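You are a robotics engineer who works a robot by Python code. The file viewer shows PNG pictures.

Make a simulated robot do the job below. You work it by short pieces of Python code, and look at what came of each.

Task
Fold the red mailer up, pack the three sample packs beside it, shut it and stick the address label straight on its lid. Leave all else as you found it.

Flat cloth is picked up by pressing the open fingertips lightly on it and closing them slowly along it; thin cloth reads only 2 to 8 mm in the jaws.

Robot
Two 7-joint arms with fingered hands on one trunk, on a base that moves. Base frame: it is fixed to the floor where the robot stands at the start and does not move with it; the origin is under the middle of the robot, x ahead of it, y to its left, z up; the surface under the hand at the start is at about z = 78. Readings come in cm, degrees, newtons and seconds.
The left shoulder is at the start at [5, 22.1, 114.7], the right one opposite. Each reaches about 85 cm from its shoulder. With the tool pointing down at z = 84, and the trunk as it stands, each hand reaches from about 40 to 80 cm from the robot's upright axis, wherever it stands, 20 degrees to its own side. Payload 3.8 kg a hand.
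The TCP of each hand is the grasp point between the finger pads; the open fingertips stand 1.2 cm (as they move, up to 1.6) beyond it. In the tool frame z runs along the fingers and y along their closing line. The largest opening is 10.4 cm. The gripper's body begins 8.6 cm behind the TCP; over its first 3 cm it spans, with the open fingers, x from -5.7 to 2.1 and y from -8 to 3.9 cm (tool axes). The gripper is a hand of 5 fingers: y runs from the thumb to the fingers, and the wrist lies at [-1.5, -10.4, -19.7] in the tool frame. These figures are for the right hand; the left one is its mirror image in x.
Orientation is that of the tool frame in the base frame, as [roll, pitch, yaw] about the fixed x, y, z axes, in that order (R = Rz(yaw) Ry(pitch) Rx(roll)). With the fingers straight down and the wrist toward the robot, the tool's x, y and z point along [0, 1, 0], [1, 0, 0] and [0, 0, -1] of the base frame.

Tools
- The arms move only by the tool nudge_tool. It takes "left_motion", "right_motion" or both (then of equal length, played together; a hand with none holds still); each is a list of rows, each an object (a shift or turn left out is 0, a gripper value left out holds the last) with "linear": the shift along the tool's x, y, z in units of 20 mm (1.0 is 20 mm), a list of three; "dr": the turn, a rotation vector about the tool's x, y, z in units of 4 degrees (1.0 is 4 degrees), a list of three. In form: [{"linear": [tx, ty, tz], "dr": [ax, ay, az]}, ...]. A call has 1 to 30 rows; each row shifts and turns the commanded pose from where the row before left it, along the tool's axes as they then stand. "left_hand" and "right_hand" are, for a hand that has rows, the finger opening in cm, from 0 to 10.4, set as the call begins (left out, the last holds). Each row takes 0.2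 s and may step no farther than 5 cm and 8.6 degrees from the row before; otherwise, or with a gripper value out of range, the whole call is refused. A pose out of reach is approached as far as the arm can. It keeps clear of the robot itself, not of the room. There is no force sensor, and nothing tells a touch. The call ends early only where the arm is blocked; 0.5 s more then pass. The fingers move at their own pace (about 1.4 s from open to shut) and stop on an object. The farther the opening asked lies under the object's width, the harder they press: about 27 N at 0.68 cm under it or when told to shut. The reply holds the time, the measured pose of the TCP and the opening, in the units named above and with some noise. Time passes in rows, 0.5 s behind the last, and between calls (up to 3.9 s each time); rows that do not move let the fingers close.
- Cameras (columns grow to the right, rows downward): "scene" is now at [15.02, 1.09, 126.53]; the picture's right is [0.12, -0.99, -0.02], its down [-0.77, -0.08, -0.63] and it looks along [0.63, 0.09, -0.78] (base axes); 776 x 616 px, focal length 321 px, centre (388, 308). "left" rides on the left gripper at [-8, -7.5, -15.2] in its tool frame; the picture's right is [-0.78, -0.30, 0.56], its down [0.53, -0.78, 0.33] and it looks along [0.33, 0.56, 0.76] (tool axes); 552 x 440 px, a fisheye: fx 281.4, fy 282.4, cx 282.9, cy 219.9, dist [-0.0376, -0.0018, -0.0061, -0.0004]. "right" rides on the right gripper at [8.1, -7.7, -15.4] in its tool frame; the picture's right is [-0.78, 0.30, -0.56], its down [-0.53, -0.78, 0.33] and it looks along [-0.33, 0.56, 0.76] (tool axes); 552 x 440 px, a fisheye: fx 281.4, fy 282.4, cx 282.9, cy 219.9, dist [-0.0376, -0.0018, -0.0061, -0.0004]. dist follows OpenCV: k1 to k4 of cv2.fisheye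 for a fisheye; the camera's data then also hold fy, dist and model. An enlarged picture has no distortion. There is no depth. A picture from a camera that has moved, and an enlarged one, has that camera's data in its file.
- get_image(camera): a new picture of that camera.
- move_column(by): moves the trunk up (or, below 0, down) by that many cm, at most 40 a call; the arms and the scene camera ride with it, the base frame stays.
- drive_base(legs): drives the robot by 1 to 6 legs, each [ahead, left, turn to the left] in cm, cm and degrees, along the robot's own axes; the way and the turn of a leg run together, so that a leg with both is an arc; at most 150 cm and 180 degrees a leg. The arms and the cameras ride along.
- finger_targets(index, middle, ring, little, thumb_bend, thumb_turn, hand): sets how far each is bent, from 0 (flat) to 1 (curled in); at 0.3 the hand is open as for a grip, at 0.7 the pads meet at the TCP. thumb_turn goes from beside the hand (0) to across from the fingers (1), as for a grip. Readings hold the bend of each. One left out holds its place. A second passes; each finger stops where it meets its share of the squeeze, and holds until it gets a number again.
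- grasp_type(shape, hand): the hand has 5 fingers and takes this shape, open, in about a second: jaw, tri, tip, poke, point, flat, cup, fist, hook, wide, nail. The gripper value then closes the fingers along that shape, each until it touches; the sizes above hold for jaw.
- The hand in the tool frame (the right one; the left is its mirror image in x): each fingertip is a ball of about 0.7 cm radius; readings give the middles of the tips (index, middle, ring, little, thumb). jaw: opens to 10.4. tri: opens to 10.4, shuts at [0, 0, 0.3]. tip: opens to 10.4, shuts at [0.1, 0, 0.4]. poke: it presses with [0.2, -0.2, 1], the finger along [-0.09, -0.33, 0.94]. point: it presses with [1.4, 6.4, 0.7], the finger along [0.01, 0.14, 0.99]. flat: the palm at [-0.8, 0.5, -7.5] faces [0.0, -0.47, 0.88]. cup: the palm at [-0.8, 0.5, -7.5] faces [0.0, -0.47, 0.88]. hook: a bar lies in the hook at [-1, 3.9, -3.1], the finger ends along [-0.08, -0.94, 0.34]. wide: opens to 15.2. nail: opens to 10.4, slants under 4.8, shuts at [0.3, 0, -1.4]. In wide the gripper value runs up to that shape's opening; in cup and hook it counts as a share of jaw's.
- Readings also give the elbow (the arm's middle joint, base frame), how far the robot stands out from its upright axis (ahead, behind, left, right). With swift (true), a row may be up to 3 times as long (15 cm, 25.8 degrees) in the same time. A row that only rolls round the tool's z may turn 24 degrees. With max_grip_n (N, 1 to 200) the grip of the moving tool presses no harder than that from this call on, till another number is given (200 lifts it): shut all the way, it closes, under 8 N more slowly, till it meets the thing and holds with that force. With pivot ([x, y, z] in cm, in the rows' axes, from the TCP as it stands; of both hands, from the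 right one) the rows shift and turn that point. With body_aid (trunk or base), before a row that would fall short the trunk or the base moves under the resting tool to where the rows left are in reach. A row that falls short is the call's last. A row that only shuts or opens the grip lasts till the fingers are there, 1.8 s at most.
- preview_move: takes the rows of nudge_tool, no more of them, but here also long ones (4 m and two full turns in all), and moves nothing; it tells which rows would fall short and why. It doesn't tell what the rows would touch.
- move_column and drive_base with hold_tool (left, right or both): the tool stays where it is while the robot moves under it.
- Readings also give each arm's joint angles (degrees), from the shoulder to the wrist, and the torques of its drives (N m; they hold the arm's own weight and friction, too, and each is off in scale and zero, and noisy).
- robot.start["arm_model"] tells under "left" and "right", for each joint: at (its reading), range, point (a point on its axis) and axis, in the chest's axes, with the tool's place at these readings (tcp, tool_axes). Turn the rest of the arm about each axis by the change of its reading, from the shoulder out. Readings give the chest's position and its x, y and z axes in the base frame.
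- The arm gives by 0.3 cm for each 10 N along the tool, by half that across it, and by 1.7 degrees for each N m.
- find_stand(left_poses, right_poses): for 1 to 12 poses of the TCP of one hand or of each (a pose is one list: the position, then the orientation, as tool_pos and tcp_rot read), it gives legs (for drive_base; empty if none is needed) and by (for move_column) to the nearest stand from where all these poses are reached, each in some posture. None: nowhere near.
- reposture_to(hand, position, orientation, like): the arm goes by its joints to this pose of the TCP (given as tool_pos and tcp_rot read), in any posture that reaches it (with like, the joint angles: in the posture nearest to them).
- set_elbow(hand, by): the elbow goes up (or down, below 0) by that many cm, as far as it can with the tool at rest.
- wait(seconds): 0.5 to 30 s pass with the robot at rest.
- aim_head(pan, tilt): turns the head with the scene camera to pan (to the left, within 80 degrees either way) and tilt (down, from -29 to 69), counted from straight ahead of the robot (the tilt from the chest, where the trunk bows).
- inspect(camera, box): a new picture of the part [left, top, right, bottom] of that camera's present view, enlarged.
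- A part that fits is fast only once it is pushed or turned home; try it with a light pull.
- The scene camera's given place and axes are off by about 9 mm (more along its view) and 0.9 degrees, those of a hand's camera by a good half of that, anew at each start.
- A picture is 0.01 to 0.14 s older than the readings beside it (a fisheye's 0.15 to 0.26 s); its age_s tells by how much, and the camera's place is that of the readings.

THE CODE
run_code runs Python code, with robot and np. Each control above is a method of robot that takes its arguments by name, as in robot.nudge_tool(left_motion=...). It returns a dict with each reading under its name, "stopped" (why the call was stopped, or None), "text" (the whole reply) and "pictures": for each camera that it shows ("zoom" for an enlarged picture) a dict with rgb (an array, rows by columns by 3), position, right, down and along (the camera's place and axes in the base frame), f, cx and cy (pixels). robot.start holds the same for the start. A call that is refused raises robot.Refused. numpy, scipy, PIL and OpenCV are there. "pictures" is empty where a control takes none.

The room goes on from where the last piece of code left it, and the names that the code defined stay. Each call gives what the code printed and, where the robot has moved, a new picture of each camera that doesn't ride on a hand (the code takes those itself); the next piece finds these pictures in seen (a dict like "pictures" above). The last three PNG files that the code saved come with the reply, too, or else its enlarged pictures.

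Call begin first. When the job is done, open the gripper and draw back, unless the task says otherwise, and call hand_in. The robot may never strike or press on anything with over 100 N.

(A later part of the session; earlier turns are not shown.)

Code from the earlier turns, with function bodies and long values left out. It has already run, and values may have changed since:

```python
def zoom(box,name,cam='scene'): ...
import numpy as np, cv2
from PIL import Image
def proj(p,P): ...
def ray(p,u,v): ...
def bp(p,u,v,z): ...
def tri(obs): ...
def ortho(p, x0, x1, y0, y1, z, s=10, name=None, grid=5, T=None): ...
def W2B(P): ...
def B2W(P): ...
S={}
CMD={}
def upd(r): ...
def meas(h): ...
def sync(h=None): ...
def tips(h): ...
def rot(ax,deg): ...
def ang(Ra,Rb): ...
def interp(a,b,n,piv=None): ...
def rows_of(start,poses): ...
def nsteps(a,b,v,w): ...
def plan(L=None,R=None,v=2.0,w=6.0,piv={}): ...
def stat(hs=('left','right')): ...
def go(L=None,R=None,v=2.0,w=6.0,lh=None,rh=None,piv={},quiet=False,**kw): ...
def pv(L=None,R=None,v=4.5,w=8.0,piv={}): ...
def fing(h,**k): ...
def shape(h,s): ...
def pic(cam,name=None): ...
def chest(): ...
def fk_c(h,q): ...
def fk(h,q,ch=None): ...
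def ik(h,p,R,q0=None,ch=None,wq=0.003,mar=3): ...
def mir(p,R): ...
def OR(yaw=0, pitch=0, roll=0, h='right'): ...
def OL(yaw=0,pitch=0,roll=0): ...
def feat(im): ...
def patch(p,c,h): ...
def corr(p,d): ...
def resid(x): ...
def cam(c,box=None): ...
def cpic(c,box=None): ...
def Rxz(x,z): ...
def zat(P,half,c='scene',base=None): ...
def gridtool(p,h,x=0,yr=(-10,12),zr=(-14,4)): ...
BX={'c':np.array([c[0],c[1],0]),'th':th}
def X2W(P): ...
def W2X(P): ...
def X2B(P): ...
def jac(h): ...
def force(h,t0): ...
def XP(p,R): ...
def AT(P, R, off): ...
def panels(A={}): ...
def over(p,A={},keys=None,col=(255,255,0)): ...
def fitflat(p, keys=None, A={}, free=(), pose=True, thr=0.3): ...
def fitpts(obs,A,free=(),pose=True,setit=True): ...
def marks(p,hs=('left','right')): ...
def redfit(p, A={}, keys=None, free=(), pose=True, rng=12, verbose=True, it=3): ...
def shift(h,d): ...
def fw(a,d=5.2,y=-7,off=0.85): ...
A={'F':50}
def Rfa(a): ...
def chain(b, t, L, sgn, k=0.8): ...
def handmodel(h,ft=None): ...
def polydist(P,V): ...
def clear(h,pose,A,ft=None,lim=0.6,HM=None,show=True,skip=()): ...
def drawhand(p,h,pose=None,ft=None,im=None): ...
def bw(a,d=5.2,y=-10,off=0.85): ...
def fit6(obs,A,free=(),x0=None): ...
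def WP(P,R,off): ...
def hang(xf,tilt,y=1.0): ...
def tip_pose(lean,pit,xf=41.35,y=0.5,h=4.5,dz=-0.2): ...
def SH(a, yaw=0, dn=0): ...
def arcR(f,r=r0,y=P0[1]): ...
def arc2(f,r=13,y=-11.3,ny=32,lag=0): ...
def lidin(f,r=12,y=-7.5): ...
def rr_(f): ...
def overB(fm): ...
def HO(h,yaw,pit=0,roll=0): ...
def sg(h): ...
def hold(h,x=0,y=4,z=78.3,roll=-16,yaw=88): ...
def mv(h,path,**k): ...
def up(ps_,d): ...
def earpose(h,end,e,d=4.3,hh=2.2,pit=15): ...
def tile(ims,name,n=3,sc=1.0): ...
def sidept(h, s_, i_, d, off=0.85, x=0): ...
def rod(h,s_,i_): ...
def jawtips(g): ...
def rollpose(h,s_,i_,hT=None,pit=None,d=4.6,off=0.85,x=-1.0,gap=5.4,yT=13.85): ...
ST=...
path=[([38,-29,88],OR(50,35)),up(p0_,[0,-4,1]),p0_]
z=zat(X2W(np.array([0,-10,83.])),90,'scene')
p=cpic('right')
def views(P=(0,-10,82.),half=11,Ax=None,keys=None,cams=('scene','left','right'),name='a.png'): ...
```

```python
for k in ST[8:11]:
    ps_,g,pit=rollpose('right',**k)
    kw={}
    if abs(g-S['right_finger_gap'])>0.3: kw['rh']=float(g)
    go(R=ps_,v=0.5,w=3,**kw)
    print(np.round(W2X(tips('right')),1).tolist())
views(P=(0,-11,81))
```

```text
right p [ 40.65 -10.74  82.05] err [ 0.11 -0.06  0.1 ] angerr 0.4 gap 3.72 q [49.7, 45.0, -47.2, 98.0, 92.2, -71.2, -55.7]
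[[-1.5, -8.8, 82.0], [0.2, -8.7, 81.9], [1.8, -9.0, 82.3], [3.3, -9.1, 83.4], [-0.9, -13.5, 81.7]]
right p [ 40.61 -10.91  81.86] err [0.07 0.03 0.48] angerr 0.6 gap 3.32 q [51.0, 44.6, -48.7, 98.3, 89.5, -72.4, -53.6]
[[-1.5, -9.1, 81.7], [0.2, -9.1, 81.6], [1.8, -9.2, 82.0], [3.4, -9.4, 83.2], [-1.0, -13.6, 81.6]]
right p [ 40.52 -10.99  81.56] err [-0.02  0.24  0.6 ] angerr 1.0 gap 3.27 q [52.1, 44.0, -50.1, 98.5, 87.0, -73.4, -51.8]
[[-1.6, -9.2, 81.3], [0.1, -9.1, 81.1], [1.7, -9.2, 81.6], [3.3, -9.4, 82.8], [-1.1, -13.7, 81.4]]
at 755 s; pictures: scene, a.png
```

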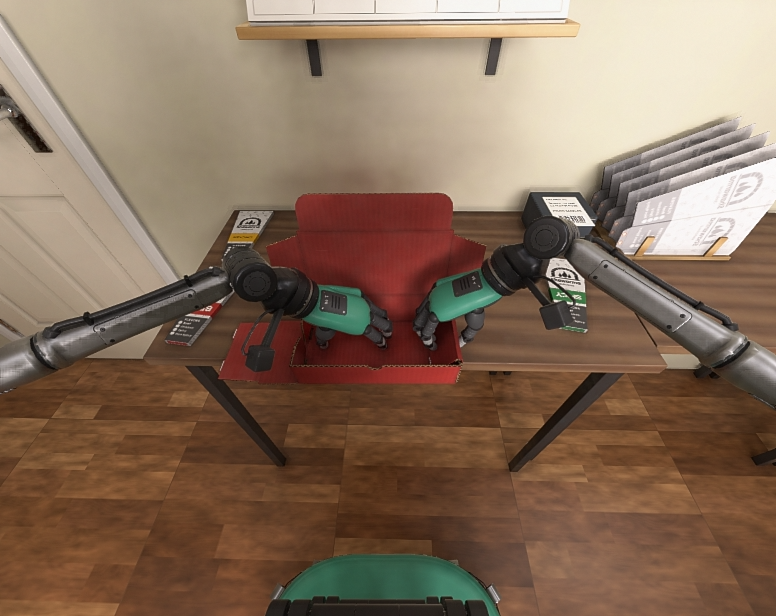

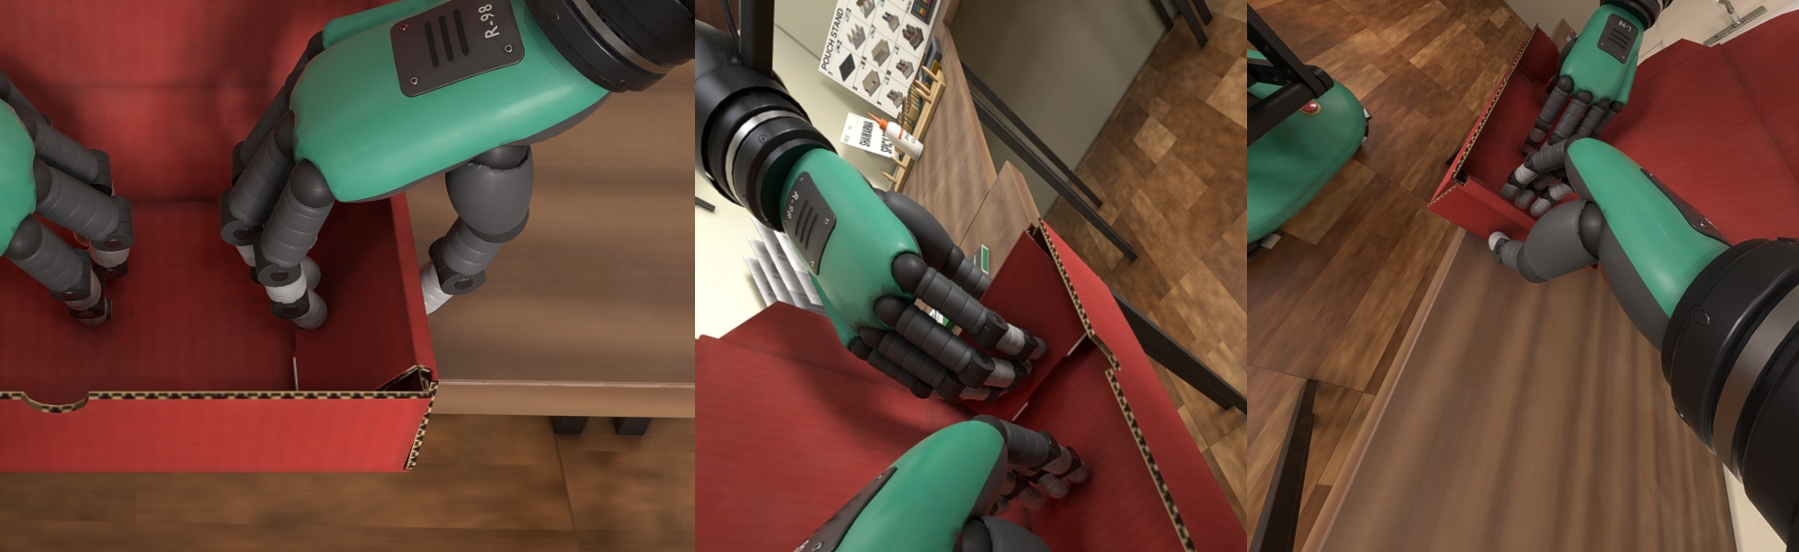

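```python
z1=zat(X2W(np.array([-6,-12,83.5])),3.5,'scene'); z2=zat(X2W(np.array([-6,-11.5,82.5])),4,'left'); z3=zat(X2W(np.array([-6,-12,82.5])),4,'right')
tile([z1['rgb'],z2['rgb'],z3['rgb']],'a.png',n=3)
print(S['right_joint torques'],S['right_bend'])
```

```text
[8.53, 5.86, 3.19, 0.79, -1.13, -0.68, -0.3] [0.58, 0.57, 0.58, 0.61, 0.58, 1.0]
at 755 s; pictures: a.png
```

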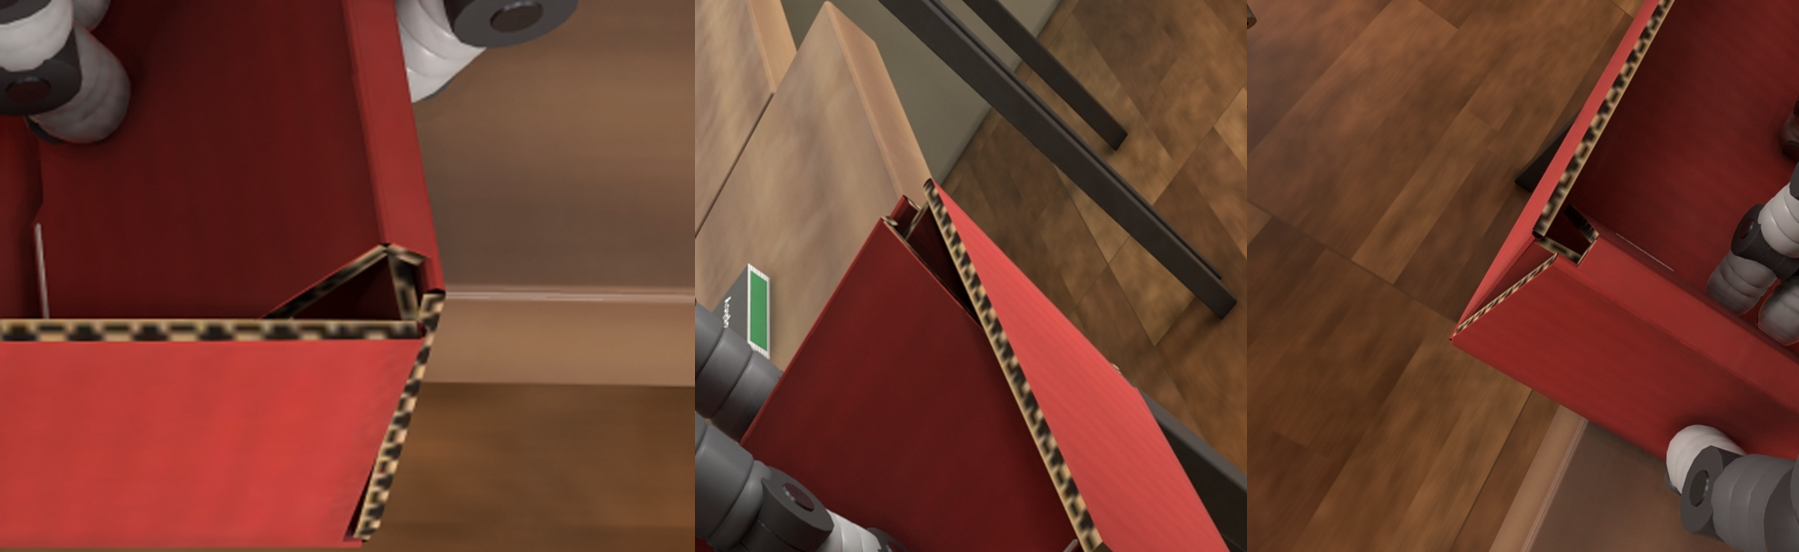

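```python
for k in [dict(s_=91,i_=156,hT=2.9,d=4.4,yT=13.7),dict(s_=91,i_=164,hT=2.7,d=4.4,yT=13.7)]:
    ps_,g,pit=rollpose('right',**k); print(np.round(W2X(ps_[0]),2),g,pit)
    go(R=[ps_,ps_,ps_],v=0.3,w=3,rh=float(g),max_grip_n=20)
    print(np.round(W2X(tips('right')),1).tolist())
views(P=(0,-11,81))
```

```text
[ -1.   -11.73  81.2 ] 2.4059335422135635 -3.0022511314458606
right p [ 40.53 -11.    81.66] err [-0.02  0.18  0.46] angerr 0.7 gap 3.29 q [53.3, 43.5, -51.0, 98.7, 85.4, -74.7, -50.0]
[[-1.6, -9.2, 81.3], [0.1, -9.1, 81.3], [1.7, -9.2, 81.6], [3.3, -9.4, 82.8], [-1.1, -13.7, 81.5]]
[ -1.   -11.98  80.92] 1.884297962864522 -6.070819122064095
right p [ 40.52 -11.18  81.51] err [-0.03  0.25  0.59] angerr 0.9 gap 3.32 q [54.6, 42.9, -52.3, 99.0, 82.9, -76.2, -48.1]
[[-1.6, -9.4, 81.0], [0.1, -9.3, 81.0], [1.7, -9.4, 81.3], [3.3, -9.5, 82.6], [-1.0, -13.8, 81.5]]
at 757 s; pictures: scene, a.png
```

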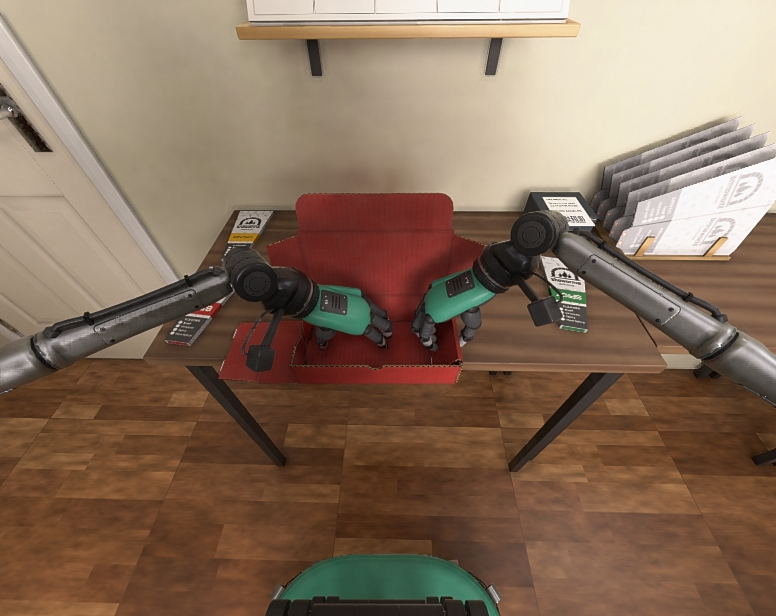

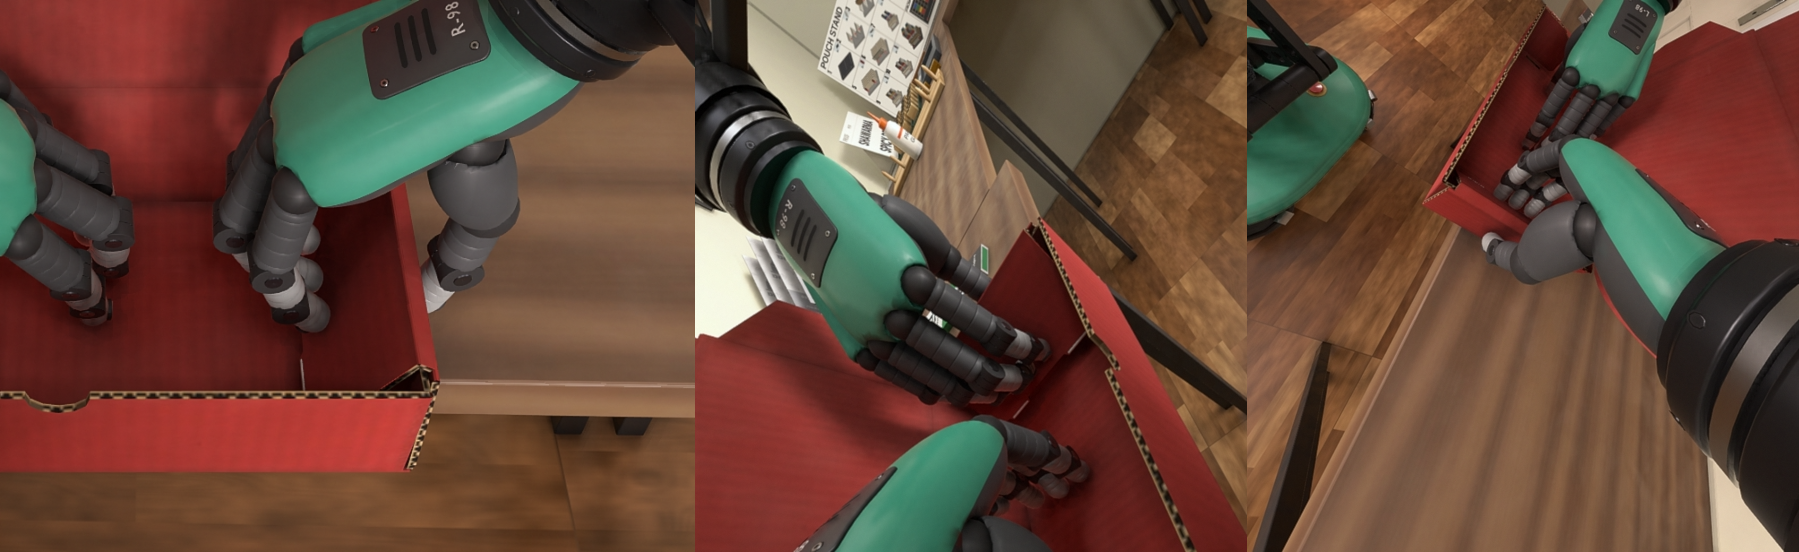

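```python
go(R=up(CMD['right'],[0,0,0.35]),v=0.3,max_grip_n=30)
print(S['right_bend'])
r=fing('right',index=0.63,middle=0.62,ring=0.63)
print(S['right_bend']); stat(['right'])
print(np.round(W2X(tips('right')),1).tolist())
views(P=(0,-11,81))
```

```text
right p [ 40.49 -11.17  81.63] err [-0.05  0.26  0.36] angerr 0.6 gap 3.28 q [54.8, 42.9, -52.3, 99.1, 82.9, -76.5, -47.8]
[0.57, 0.57, 0.58, 0.61, 0.59, 1.0]
[0.57, 0.58, 0.62, 0.61, 0.58, 1.0]
right p [ 40.46 -11.04  81.68] err [-0.08  0.38  0.41] angerr 1.0 gap 2.67 q [54.8, 42.8, -52.3, 99.2, 83.0, -76.5, -47.9]
[[-1.7, -9.6, 80.9], [0.0, -9.6, 80.9], [1.6, -9.7, 81.6], [3.2, -9.4, 82.7], [-1.0, -13.6, 81.7]]
at 759 s; pictures: scene, a.png
```

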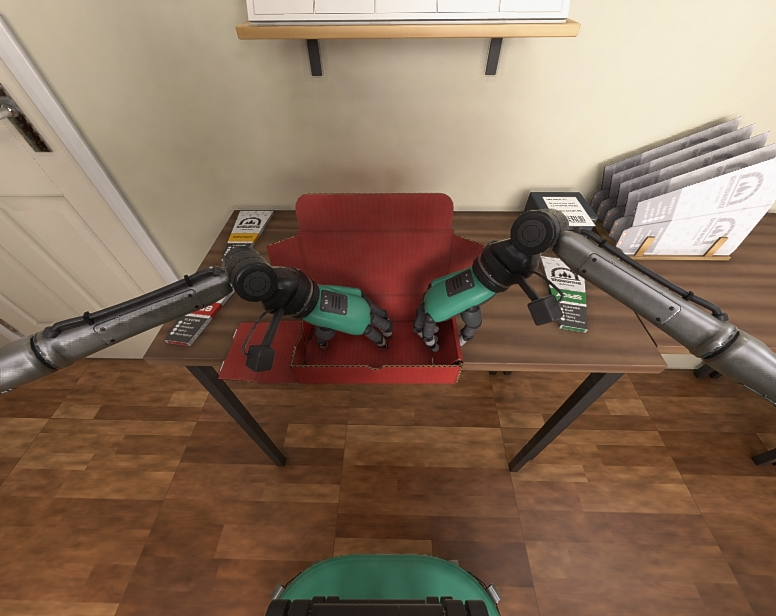

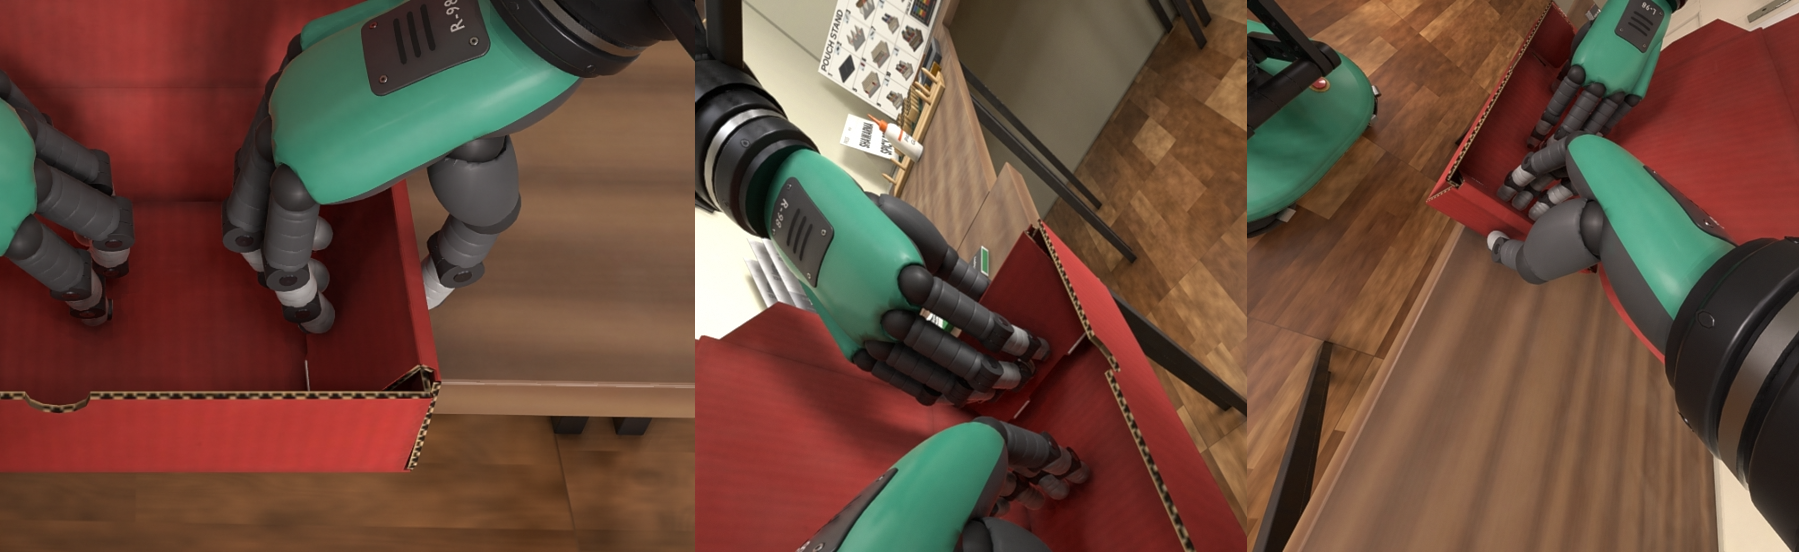

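```python
z1=zat(X2W(np.array([-3,-10,80])),4,'scene'); z2=zat(X2W(np.array([0,-10,80])),7,'left'); z3=zat(X2W(np.array([6,-11,82])),4,'scene'); z4=zat(X2W(np.array([5,-12,82.5])),6,'right')
def gam(im,g=0.6): return (255*(im/255.)**g).astype(np.uint8)
tile([gam(z1['rgb']),gam(z2['rgb']),gam(z3['rgb']),gam(z4['rgb'])],'a.png',n=2)
print(z1['rgb'].shape,z2['rgb'].shape)
A2=dict(A,sR=92,iR=150,F=87,B=88)
clear('right',meas('right'),A2,lim=1.0)
tile([over(z1,A2,['iR','sR','F']),over(z2,A2,['iR','sR','F','B'])],'b.png',n=2)
```

```text
(616, 776, 3) (552, 552, 3)
{'eFR': ('thumb3', 0.2), 'sR': ('thumb3', -0.2), 'iR': ('middle3', -0.2)}
at 759 s; pictures: a.png, b.png
```

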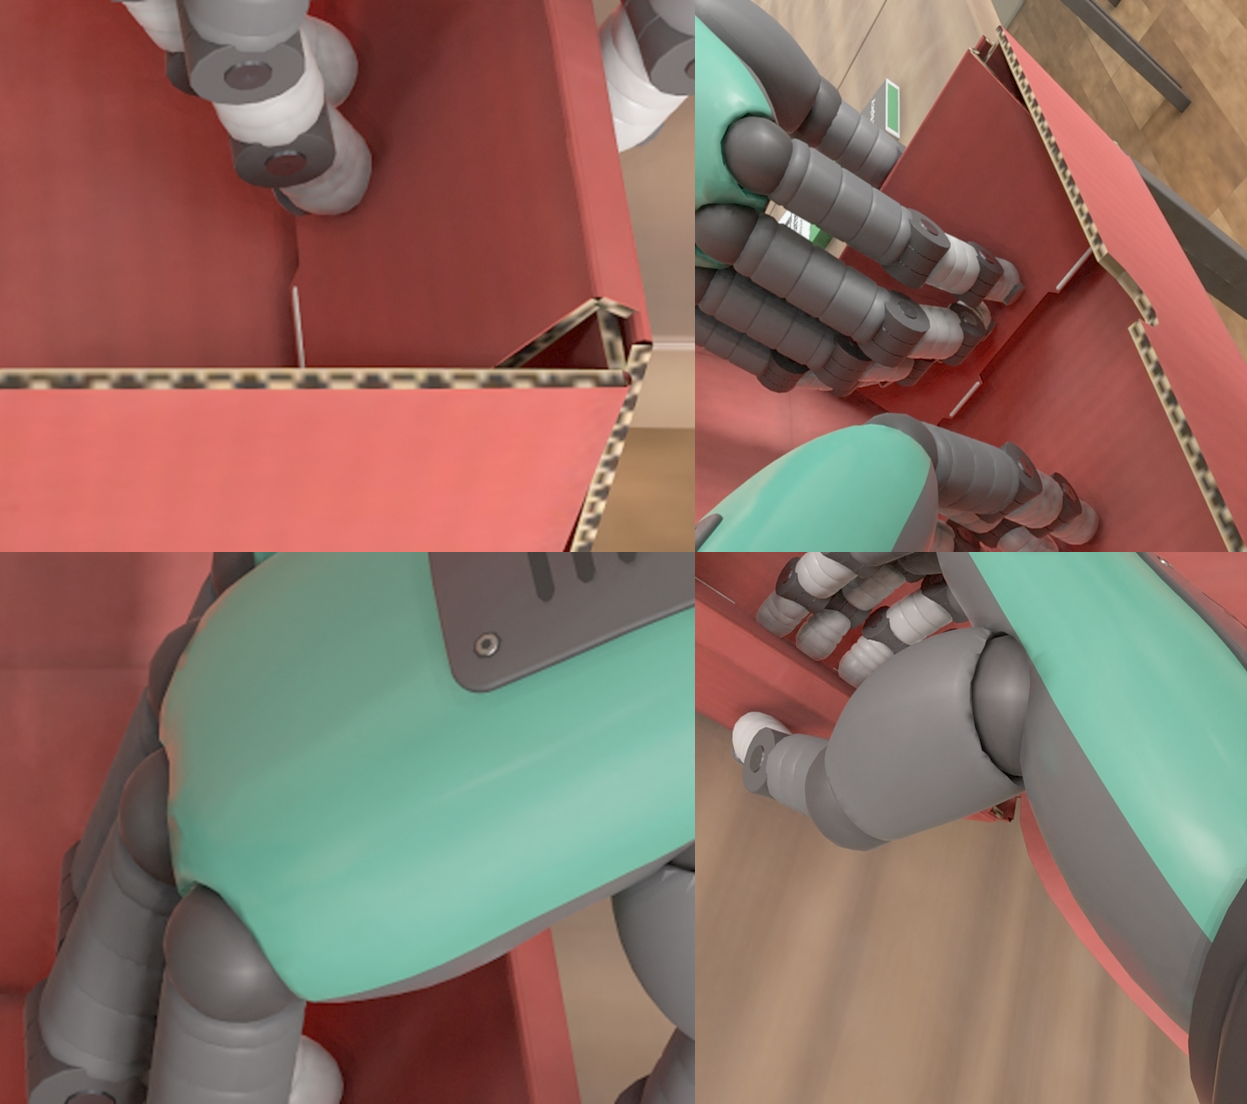

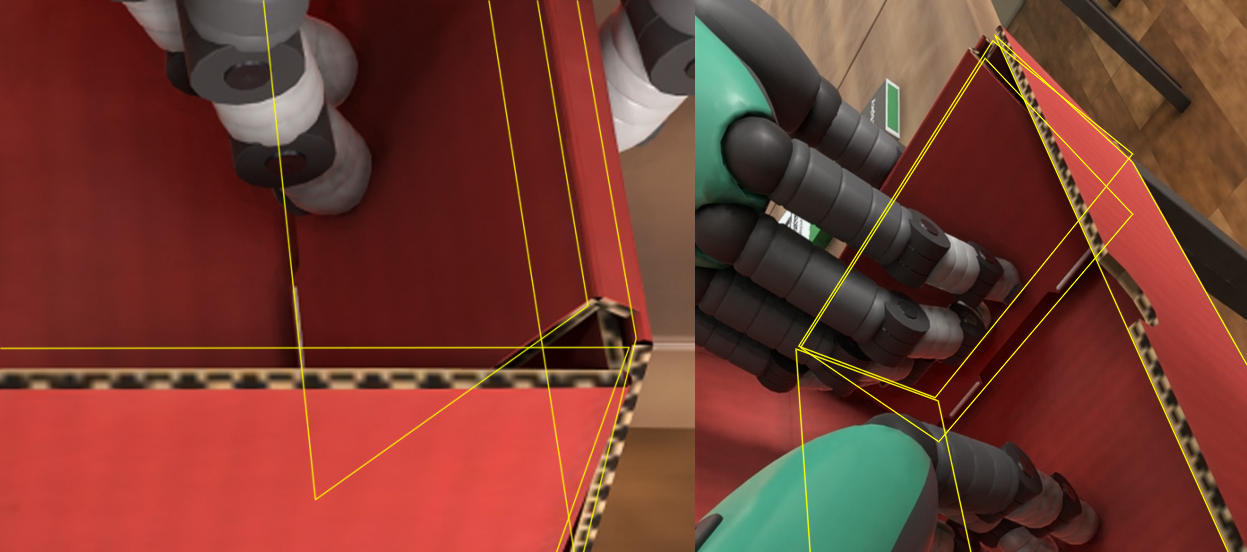

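```python
clear('left',meas('left'),A2,lim=1.5)
clear('right',meas('right'),A2,lim=1.5)
z1=zat(X2W(np.array([-6.2,-12.4,84.2])),1.6,'scene'); z2=zat(X2W(np.array([-6.2,-12.4,84.2])),2.2,'left'); z3=zat(X2W(np.array([-6.2,-12.4,84.2])),1.8,'right'); z4=zat(X2W(np.array([6.4,-12.8,83.5])),2.2,'right')
tile([gam(z['rgb']) for z in (z1,z2,z3,z4)],'a.png',n=2)
p=cpic('scene',[270,180,500,400]) 
r_=redfit(p,A2,['lid','tuck','wL','wR','F'],free=('B','F','lid'),pose=False)
print(r_)
Image.fromarray(over(p,A2,['lid','tuck','wL','wR','F','B'])).save('b.png')
```

```text
{'base': ('index3', 0.1), 'B': ('little3', 1.4), 'table': ('index3', 0.3)}
{'eFR': ('thumb3', 0.2), 'eBR': ('thumb3', 1.1), 'sR': ('thumb3', -0.2), 'iR': ('middle3', -0.2)}
n 121 med 1.19 c [41.5   0.55  0.  ] th 0.2 {'B': 83.5, 'F': 82.4, 'lid': 0.4}
None
at 759 s; pictures: a.png, b.png
```

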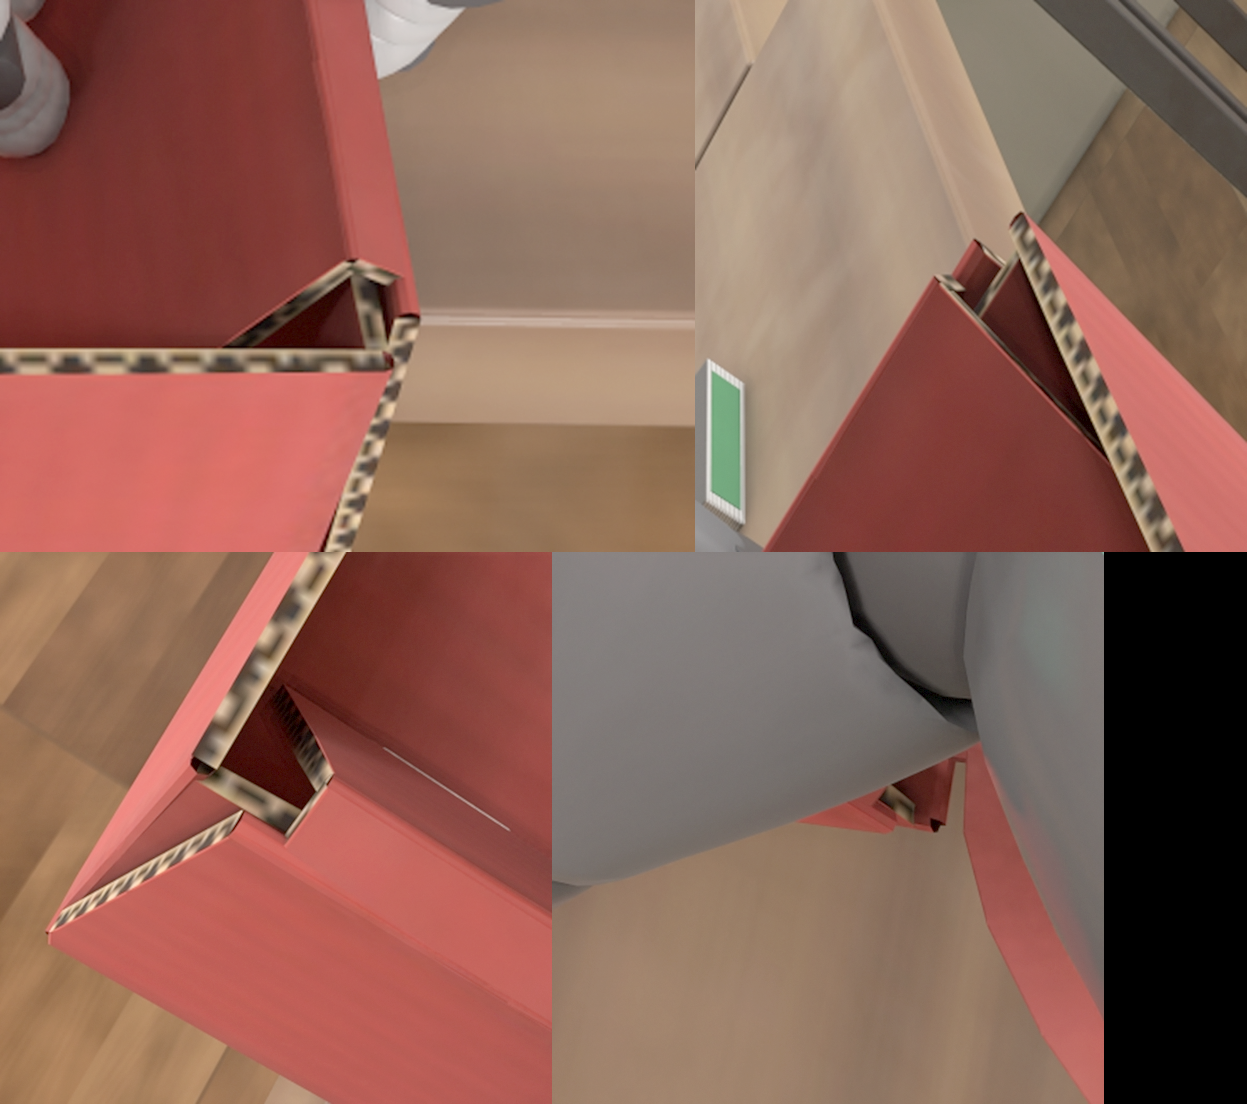

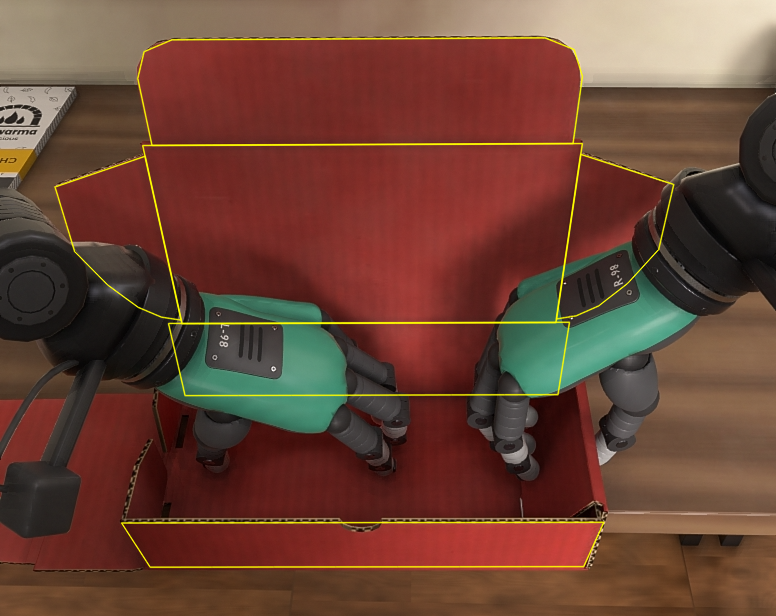

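```python
A.update(F=82.4,B=83.5,sR=92,iR=148)
p0,R0=CMD['left']
go(L=[(p0+[0,0,1.5],R0),(p0+[-1,3,12],R0)],v=1.5)
stat(['right'])
shape('left','point'); upd(robot.wait(seconds=1.5))
print(S['left_fingertips'])
tipL=np.array(S['left_fingertips'][0])
def fpush(F,y=0,hh=5.0,yaw=45,pit=25,off=0.85):
    a=np.radians(F); P=np.array([-6.45-hh*np.cos(a)-off*np.sin(a),y,78.0+hh*np.sin(a)-off*np.cos(a)])
    return AT(P,HO('left',yaw,pit),tipL)
for yaw,pit in[(45,25),(60,20),(70,10),(30,30)]:
    ps=fpush(90,-2,yaw=yaw,pit=pit); print(yaw,pit,np.round(ps[0],1)); clear('left',ps,dict(A,F=90),lim=1.0); print(ik('left',*ps)[:2])
```

```text
left p [40.97  7.94 90.19] err [ 0.18 -0.11 -0.11] angerr 0.2 gap 9.18 q [70.3, 51.7, -63.5, 112.5, 86.9, -62.6, -38.4]
right p [ 40.58 -11.31  81.79] err [0.04 0.12 0.52] angerr 0.5 gap 2.61 q [54.8, 43.0, -52.3, 99.2, 82.9, -76.6, -47.9]
[[-1.36, 6.28, 0.02], [0.98, -0.66, -5.87], [2.47, -1.03, -6.26], [3.7, -1.03, -6.79], [-1.74, 3.12, -2.73]]
45 25 [31.1  3.5 80.4]
{'F': ('index3', 0.0)}
(array([ -7.56,  35.43, -24.51, 135.58,  27.65, -40.75,  -4.53]), np.float64(0.00590569910284675))
60 20 [32.4  4.3 80.9]
{'F': ('ring1', -0.3)}
(array([ 31.15,  60.48, -53.86, 129.18,  52.62, -30.66,  -1.27]), np.float64(0.005818650634064731))
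70 10 [33.3  4.8 81.9]
{'F': ('index3', 0.0)}
(array([ 52.42,  58.44, -66.08, 123.97,  71.6 , -42.47, -13.41]), np.float64(0.0025560321341411354))
30 30 [30.2  2.4 79.9]
{'F': ('index3', 0.0)}
(array([-26.23,  10.15, -22.15, 137.11,   6.44, -34.83, -12.02]), np.float64(0.007200482892201917))
at 765 s; pictures: scene
```

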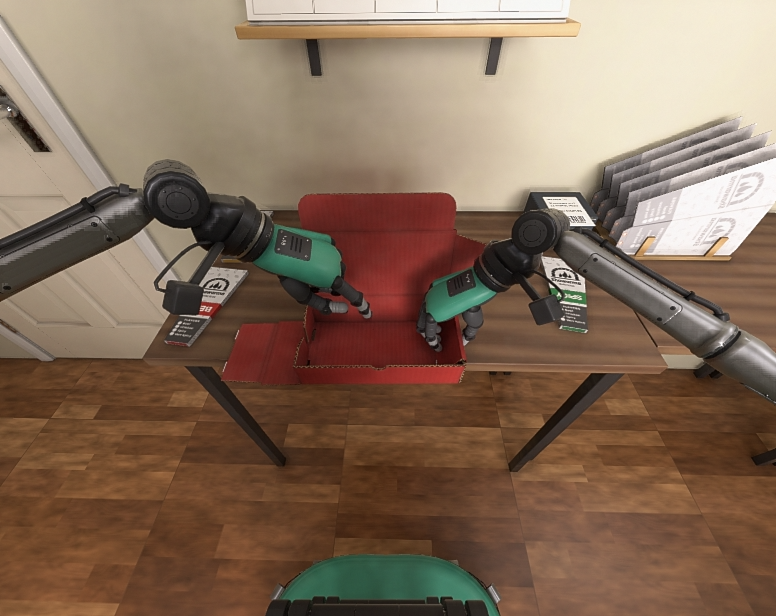

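```python
p=cpic('scene',[270,180,500,400]); redfit(p,A,['lid','tuck','wL','wR','F'],free=(),pose=True)
print(BX)
kw=dict(y=-3,yaw=55,pit=15)
pa=fpush(70,**kw); pb=fpush(82,**kw); pc=fpush(90,**kw)
for q in (up(pa,[0,0,8]),pa,pb): clear('left',q,A,lim=1.0)
go(L=[up(pa,[1,0,9]),pa],v=2.5)
tl0=np.array(S['left_joint torques'])
for F in (80,84,87,90):
    go(L=fpush(F,**kw),v=0.3,quiet=True); print(F,np.round(meas('left')[0]-CMD['left'][0],2),np.round(meas('right')[0]-CMD['right'][0],2),S['right_finger_gap'],S['right_bend'])
views(P=(-3,-10,81),half=8)
```

```text
n 109 med 1.56 c [41.5   0.08  0.  ] th 0.7 {}
{'c': array([41.5 ,  0.08,  0.  ]), 'th': np.float64(0.7311992451670771)}
{}
{'F': ('ring1', 0.6)}
{'F': ('index2', 0.0)}
left p [30.2   2.58 81.01] err [ 0.06 -0.11  0.21] angerr 0.2 gap 0.0 q [43.1, 59.2, -68.2, 134.3, 32.3, -39.5, 25.3]
80 [0.12 0.03 0.07] [0.04 0.1  0.49] 2.56 [0.6, 0.6, 0.63, 0.61, 0.58, 1.0]
84 [ 0.05 -0.02  0.06] [0.05 0.09 0.49] 2.56 [0.6, 0.6, 0.63, 0.61, 0.58, 1.0]
87 [ 0.27 -0.03  0.09] [0.05 0.09 0.49] 2.56 [0.6, 0.6, 0.63, 0.61, 0.58, 1.0]
90 [ 0.1  -0.02 -0.04] [0.05 0.09 0.49] 2.56 [0.6, 0.6, 0.63, 0.61, 0.58, 1.0]
at 771 s; pictures: scene, a.png
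```

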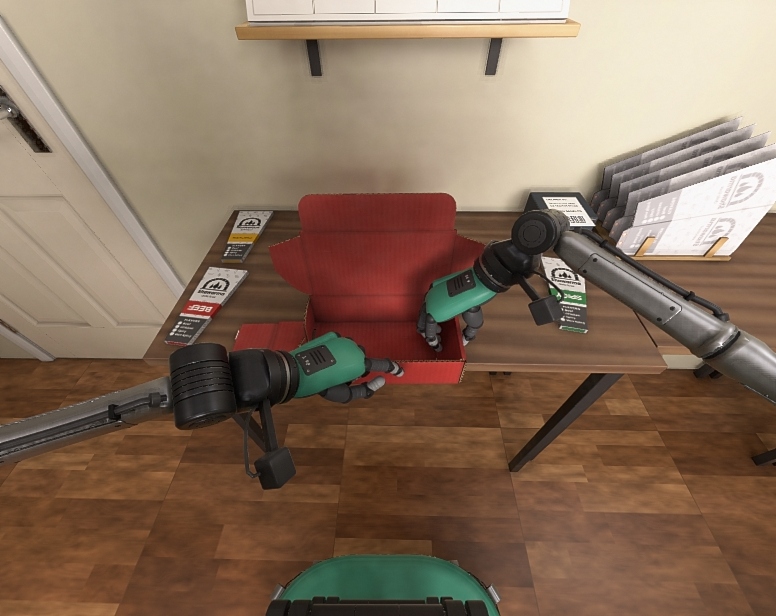

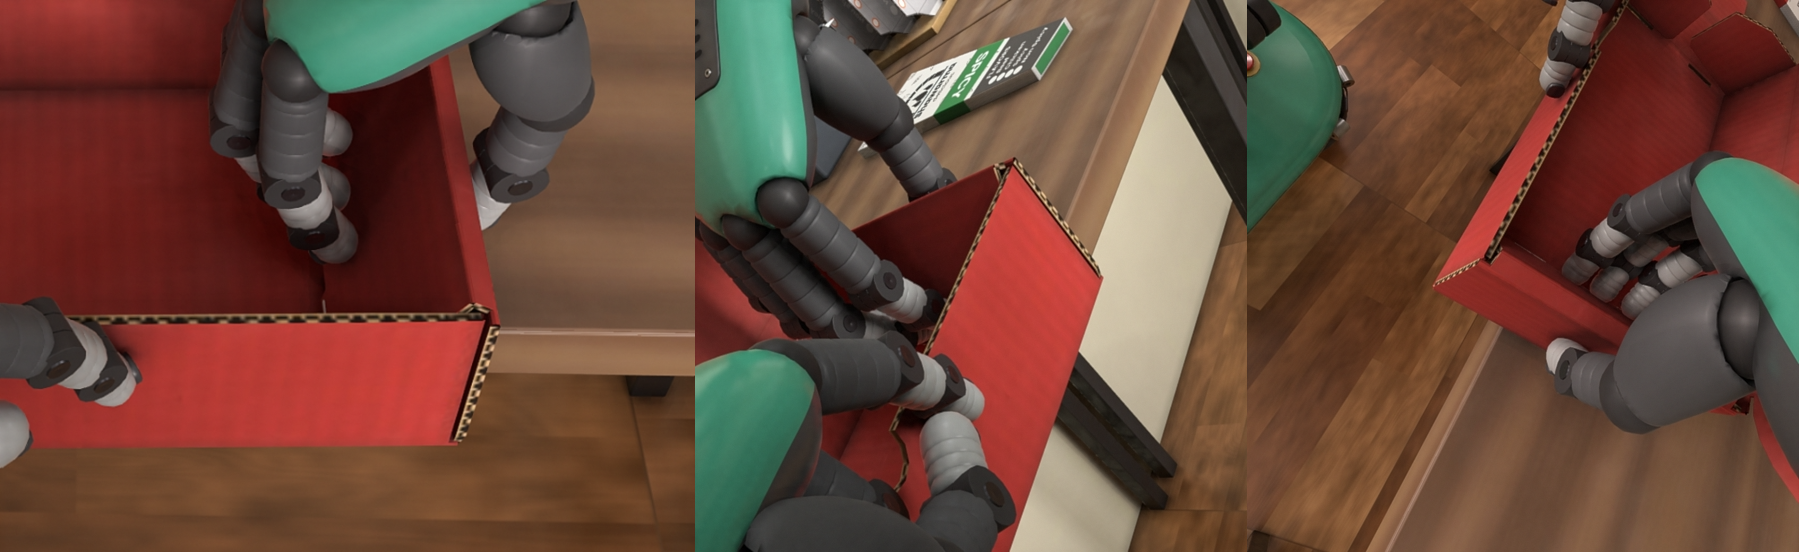

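```python
r=fing('right',index=0.70,middle=0.70,ring=0.70)
for i in range(3):
    print(S['right_bend'],S['right_finger_gap'],np.round(meas('right')[0]-CMD['right'][0],2),np.round(W2X(tips('right')),1).tolist())
    upd(robot.wait(seconds=1.0))
views(P=(-3,-10,81),half=8)
```

```text
[0.63, 0.64, 0.67, 0.61, 0.57, 1.0] 2.4 [0.29 0.01 0.35] [[-1.4, -10.2, 80.9], [0.4, -10.4, 80.8], [2.2, -10.8, 81.4], [3.6, -9.3, 82.7], [-0.8, -14.0, 81.6]]
[0.63, 0.64, 0.67, 0.61, 0.57, 1.0] 2.4 [0.29 0.02 0.35] [[-1.4, -10.2, 80.9], [0.4, -10.4, 80.8], [2.2, -10.7, 81.4], [3.5, -9.3, 82.7], [-0.8, -14.0, 81.6]]
[0.63, 0.64, 0.67, 0.61, 0.57, 1.0] 2.4 [0.29 0.01 0.35] [[-1.4, -10.2, 80.9], [0.4, -10.4, 80.8], [2.2, -10.8, 81.4], [3.6, -9.3, 82.7], [-0.8, -14.0, 81.6]]
at 775 s; pictures: scene, a.png
```

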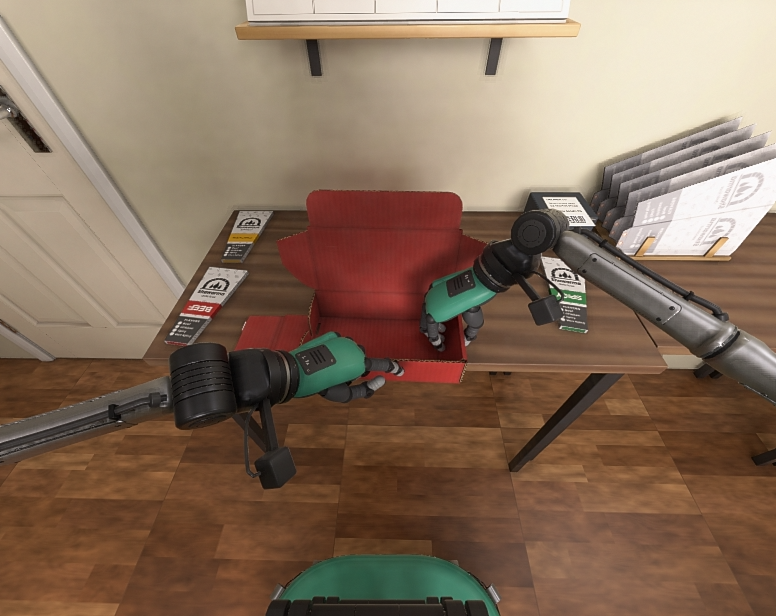

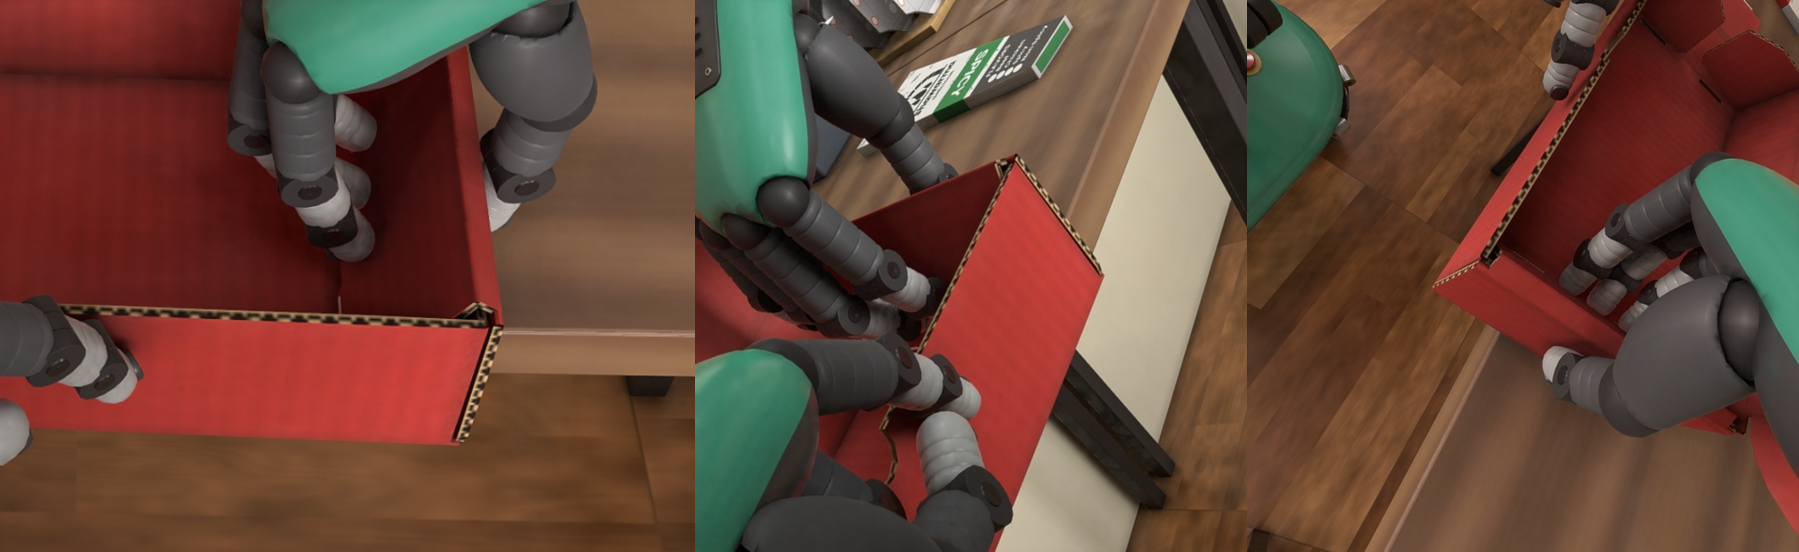

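```python
go(L=fpush(72,**kw),v=0.6,quiet=True)
p=cpic('scene',[270,180,500,400]); A['F']=88; redfit(p,A,['lid','tuck','wL','wR','F'],free=('F','B'),pose=True)
print(A,BX)
z4=zat(X2W(np.array([6.4,-12.8,83.5])),2.2,'right')
# candidate look poses for left cam
def camof(h,ps):
    o=np.array([-8,-7.5,-15.2]) if h=='left' else np.array([8.1,-7.7,-15.4]); d=np.array([.33,.56,.76]) if h=='left' else np.array([-.33,.56,.76])
    return ps[0]+ps[1]@o, ps[1]@d
for yaw,pit,P in[(110,30,[41,8,92]),(120,45,[40,8,92]),(130,45,[39,8,90]),(100,45,[42,8,90])]:
    ps=(np.array(P,float),HO('left',yaw,pit)); c,d=camof('left',ps); print(yaw,pit,np.round(W2X(c),1),np.round(d,2),np.round(ik('left',*ps)[1],2)); clear('left',ps,A,lim=1.5)
tile([gam(z4['rgb']),over(p,A,['lid','tuck','wL','wR','F','B'])],'a.png',n=2)
```

```text
n 93 med 0.66 c [42.02 -0.36  0.  ] th -2.4 {'F': 88.9, 'B': 82.5}
{'F': 88.9, 'B': 82.5, 'lid': 0.4, 'eBR': 93, 'eFR': 92, 'eBL': 90, 'eFL': 90, 'sR': 92, 'iR': 148} {'c': array([42.02, -0.36,  0.  ]), 'th': np.float64(-2.4226384297671735)}
110 30 [ -4.7  24.2 101.4] [ 0.01 -0.93 -0.38] 0.01
{}
120 45 [-2.  26.2 97.4] [-0.18 -0.97 -0.14] 0.01
{}
130 45 [ 0.1 25.8 95.4] [-0.35 -0.93 -0.14] 0.01
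{'wL': ('flange', -1.1)}
100 45 [-6.2 25.3 95.4] [ 0.16 -0.98 -0.14] 0.01
{}
at 776 s; pictures: scene, a.png
```

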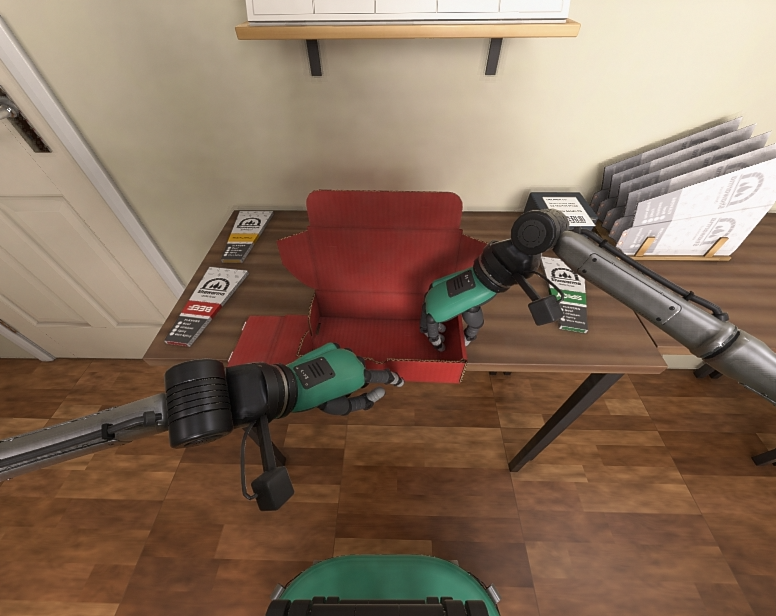

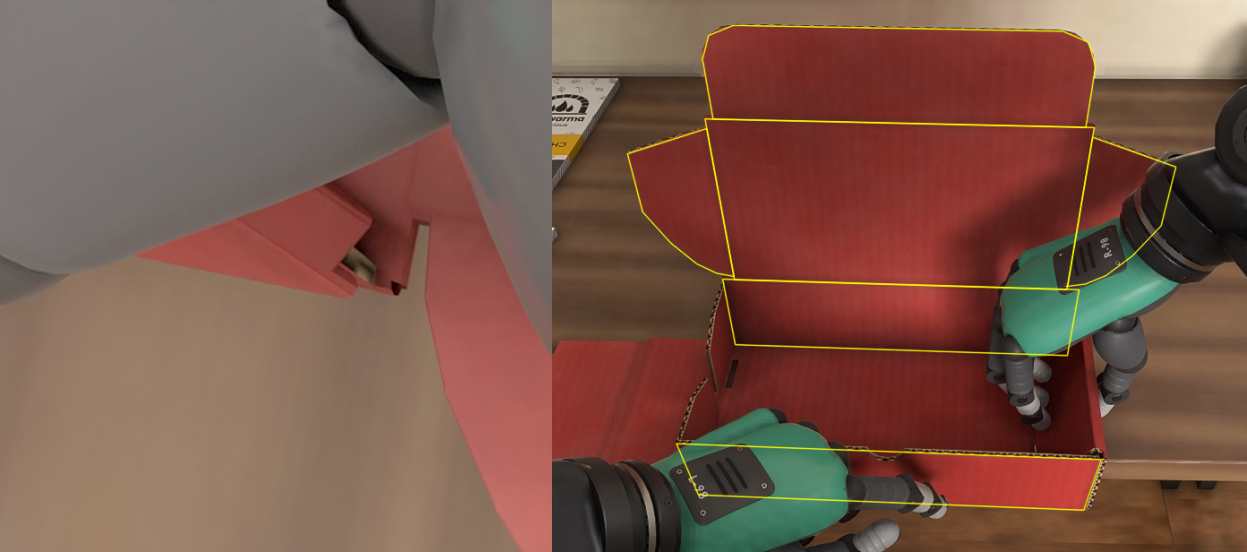

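```python
go(L=[up(CMD['left'],[0,0,9]),(np.array([40,14,93.]),HO('left',88,10,-15))],v=2.5)
shape('left','tip'); upd(robot.wait(seconds=1.5)); print(S['left_fingertips'])
go(L=CMD['left'],lh=3.0); upd(robot.wait(seconds=1.0)); print(S['left_fingertips'])
z1=zat(X2W(np.array([2,12.6,83])),6,'scene'); z2=zat(X2W(np.array([2,12.6,83])),7,'left'); z3=zat(X2W(np.array([2,12.6,83])),7,'right')
tile([over(z,A,['eBL','eFL']) for z in (z1,z2,z3)],'a.png',n=3)
print(np.round(panels(A)['eBL'],2))
```

```text
left p [40.15 14.02 93.13] err [0.15 0.02 0.13] angerr 0.3 gap 0.02 q [64.0, 66.7, -55.9, 114.9, 106.8, -56.0, -58.2]
[[-0.1, 5.63, 0.29], [0.92, -0.36, -4.61], [2.5, -0.72, -5.51], [3.68, -0.78, -6.28], [-0.02, -6.01, 0.15]]
left p [40.3  13.92 93.15] err [ 0.3  -0.08  0.15] angerr 0.2 gap 2.75 q [64.0, 66.5, -56.0, 114.9, 106.5, -55.9, -57.9]
[[0.08, 2.16, 0.39], [0.88, -0.3, -4.69], [2.58, -0.63, -5.53], [3.67, -0.78, -6.18], [0.03, -2.26, 0.3]]
[[ 6.5  12.65 78.35]
 [ 0.94 12.65 79.08]
 [ 0.6  12.65 79.53]
 [ 1.1  12.65 83.29]
 [ 3.76 12.65 84.36]
 [ 7.25 12.65 84.1 ]]
at 784 s; pictures: scene, a.png
```

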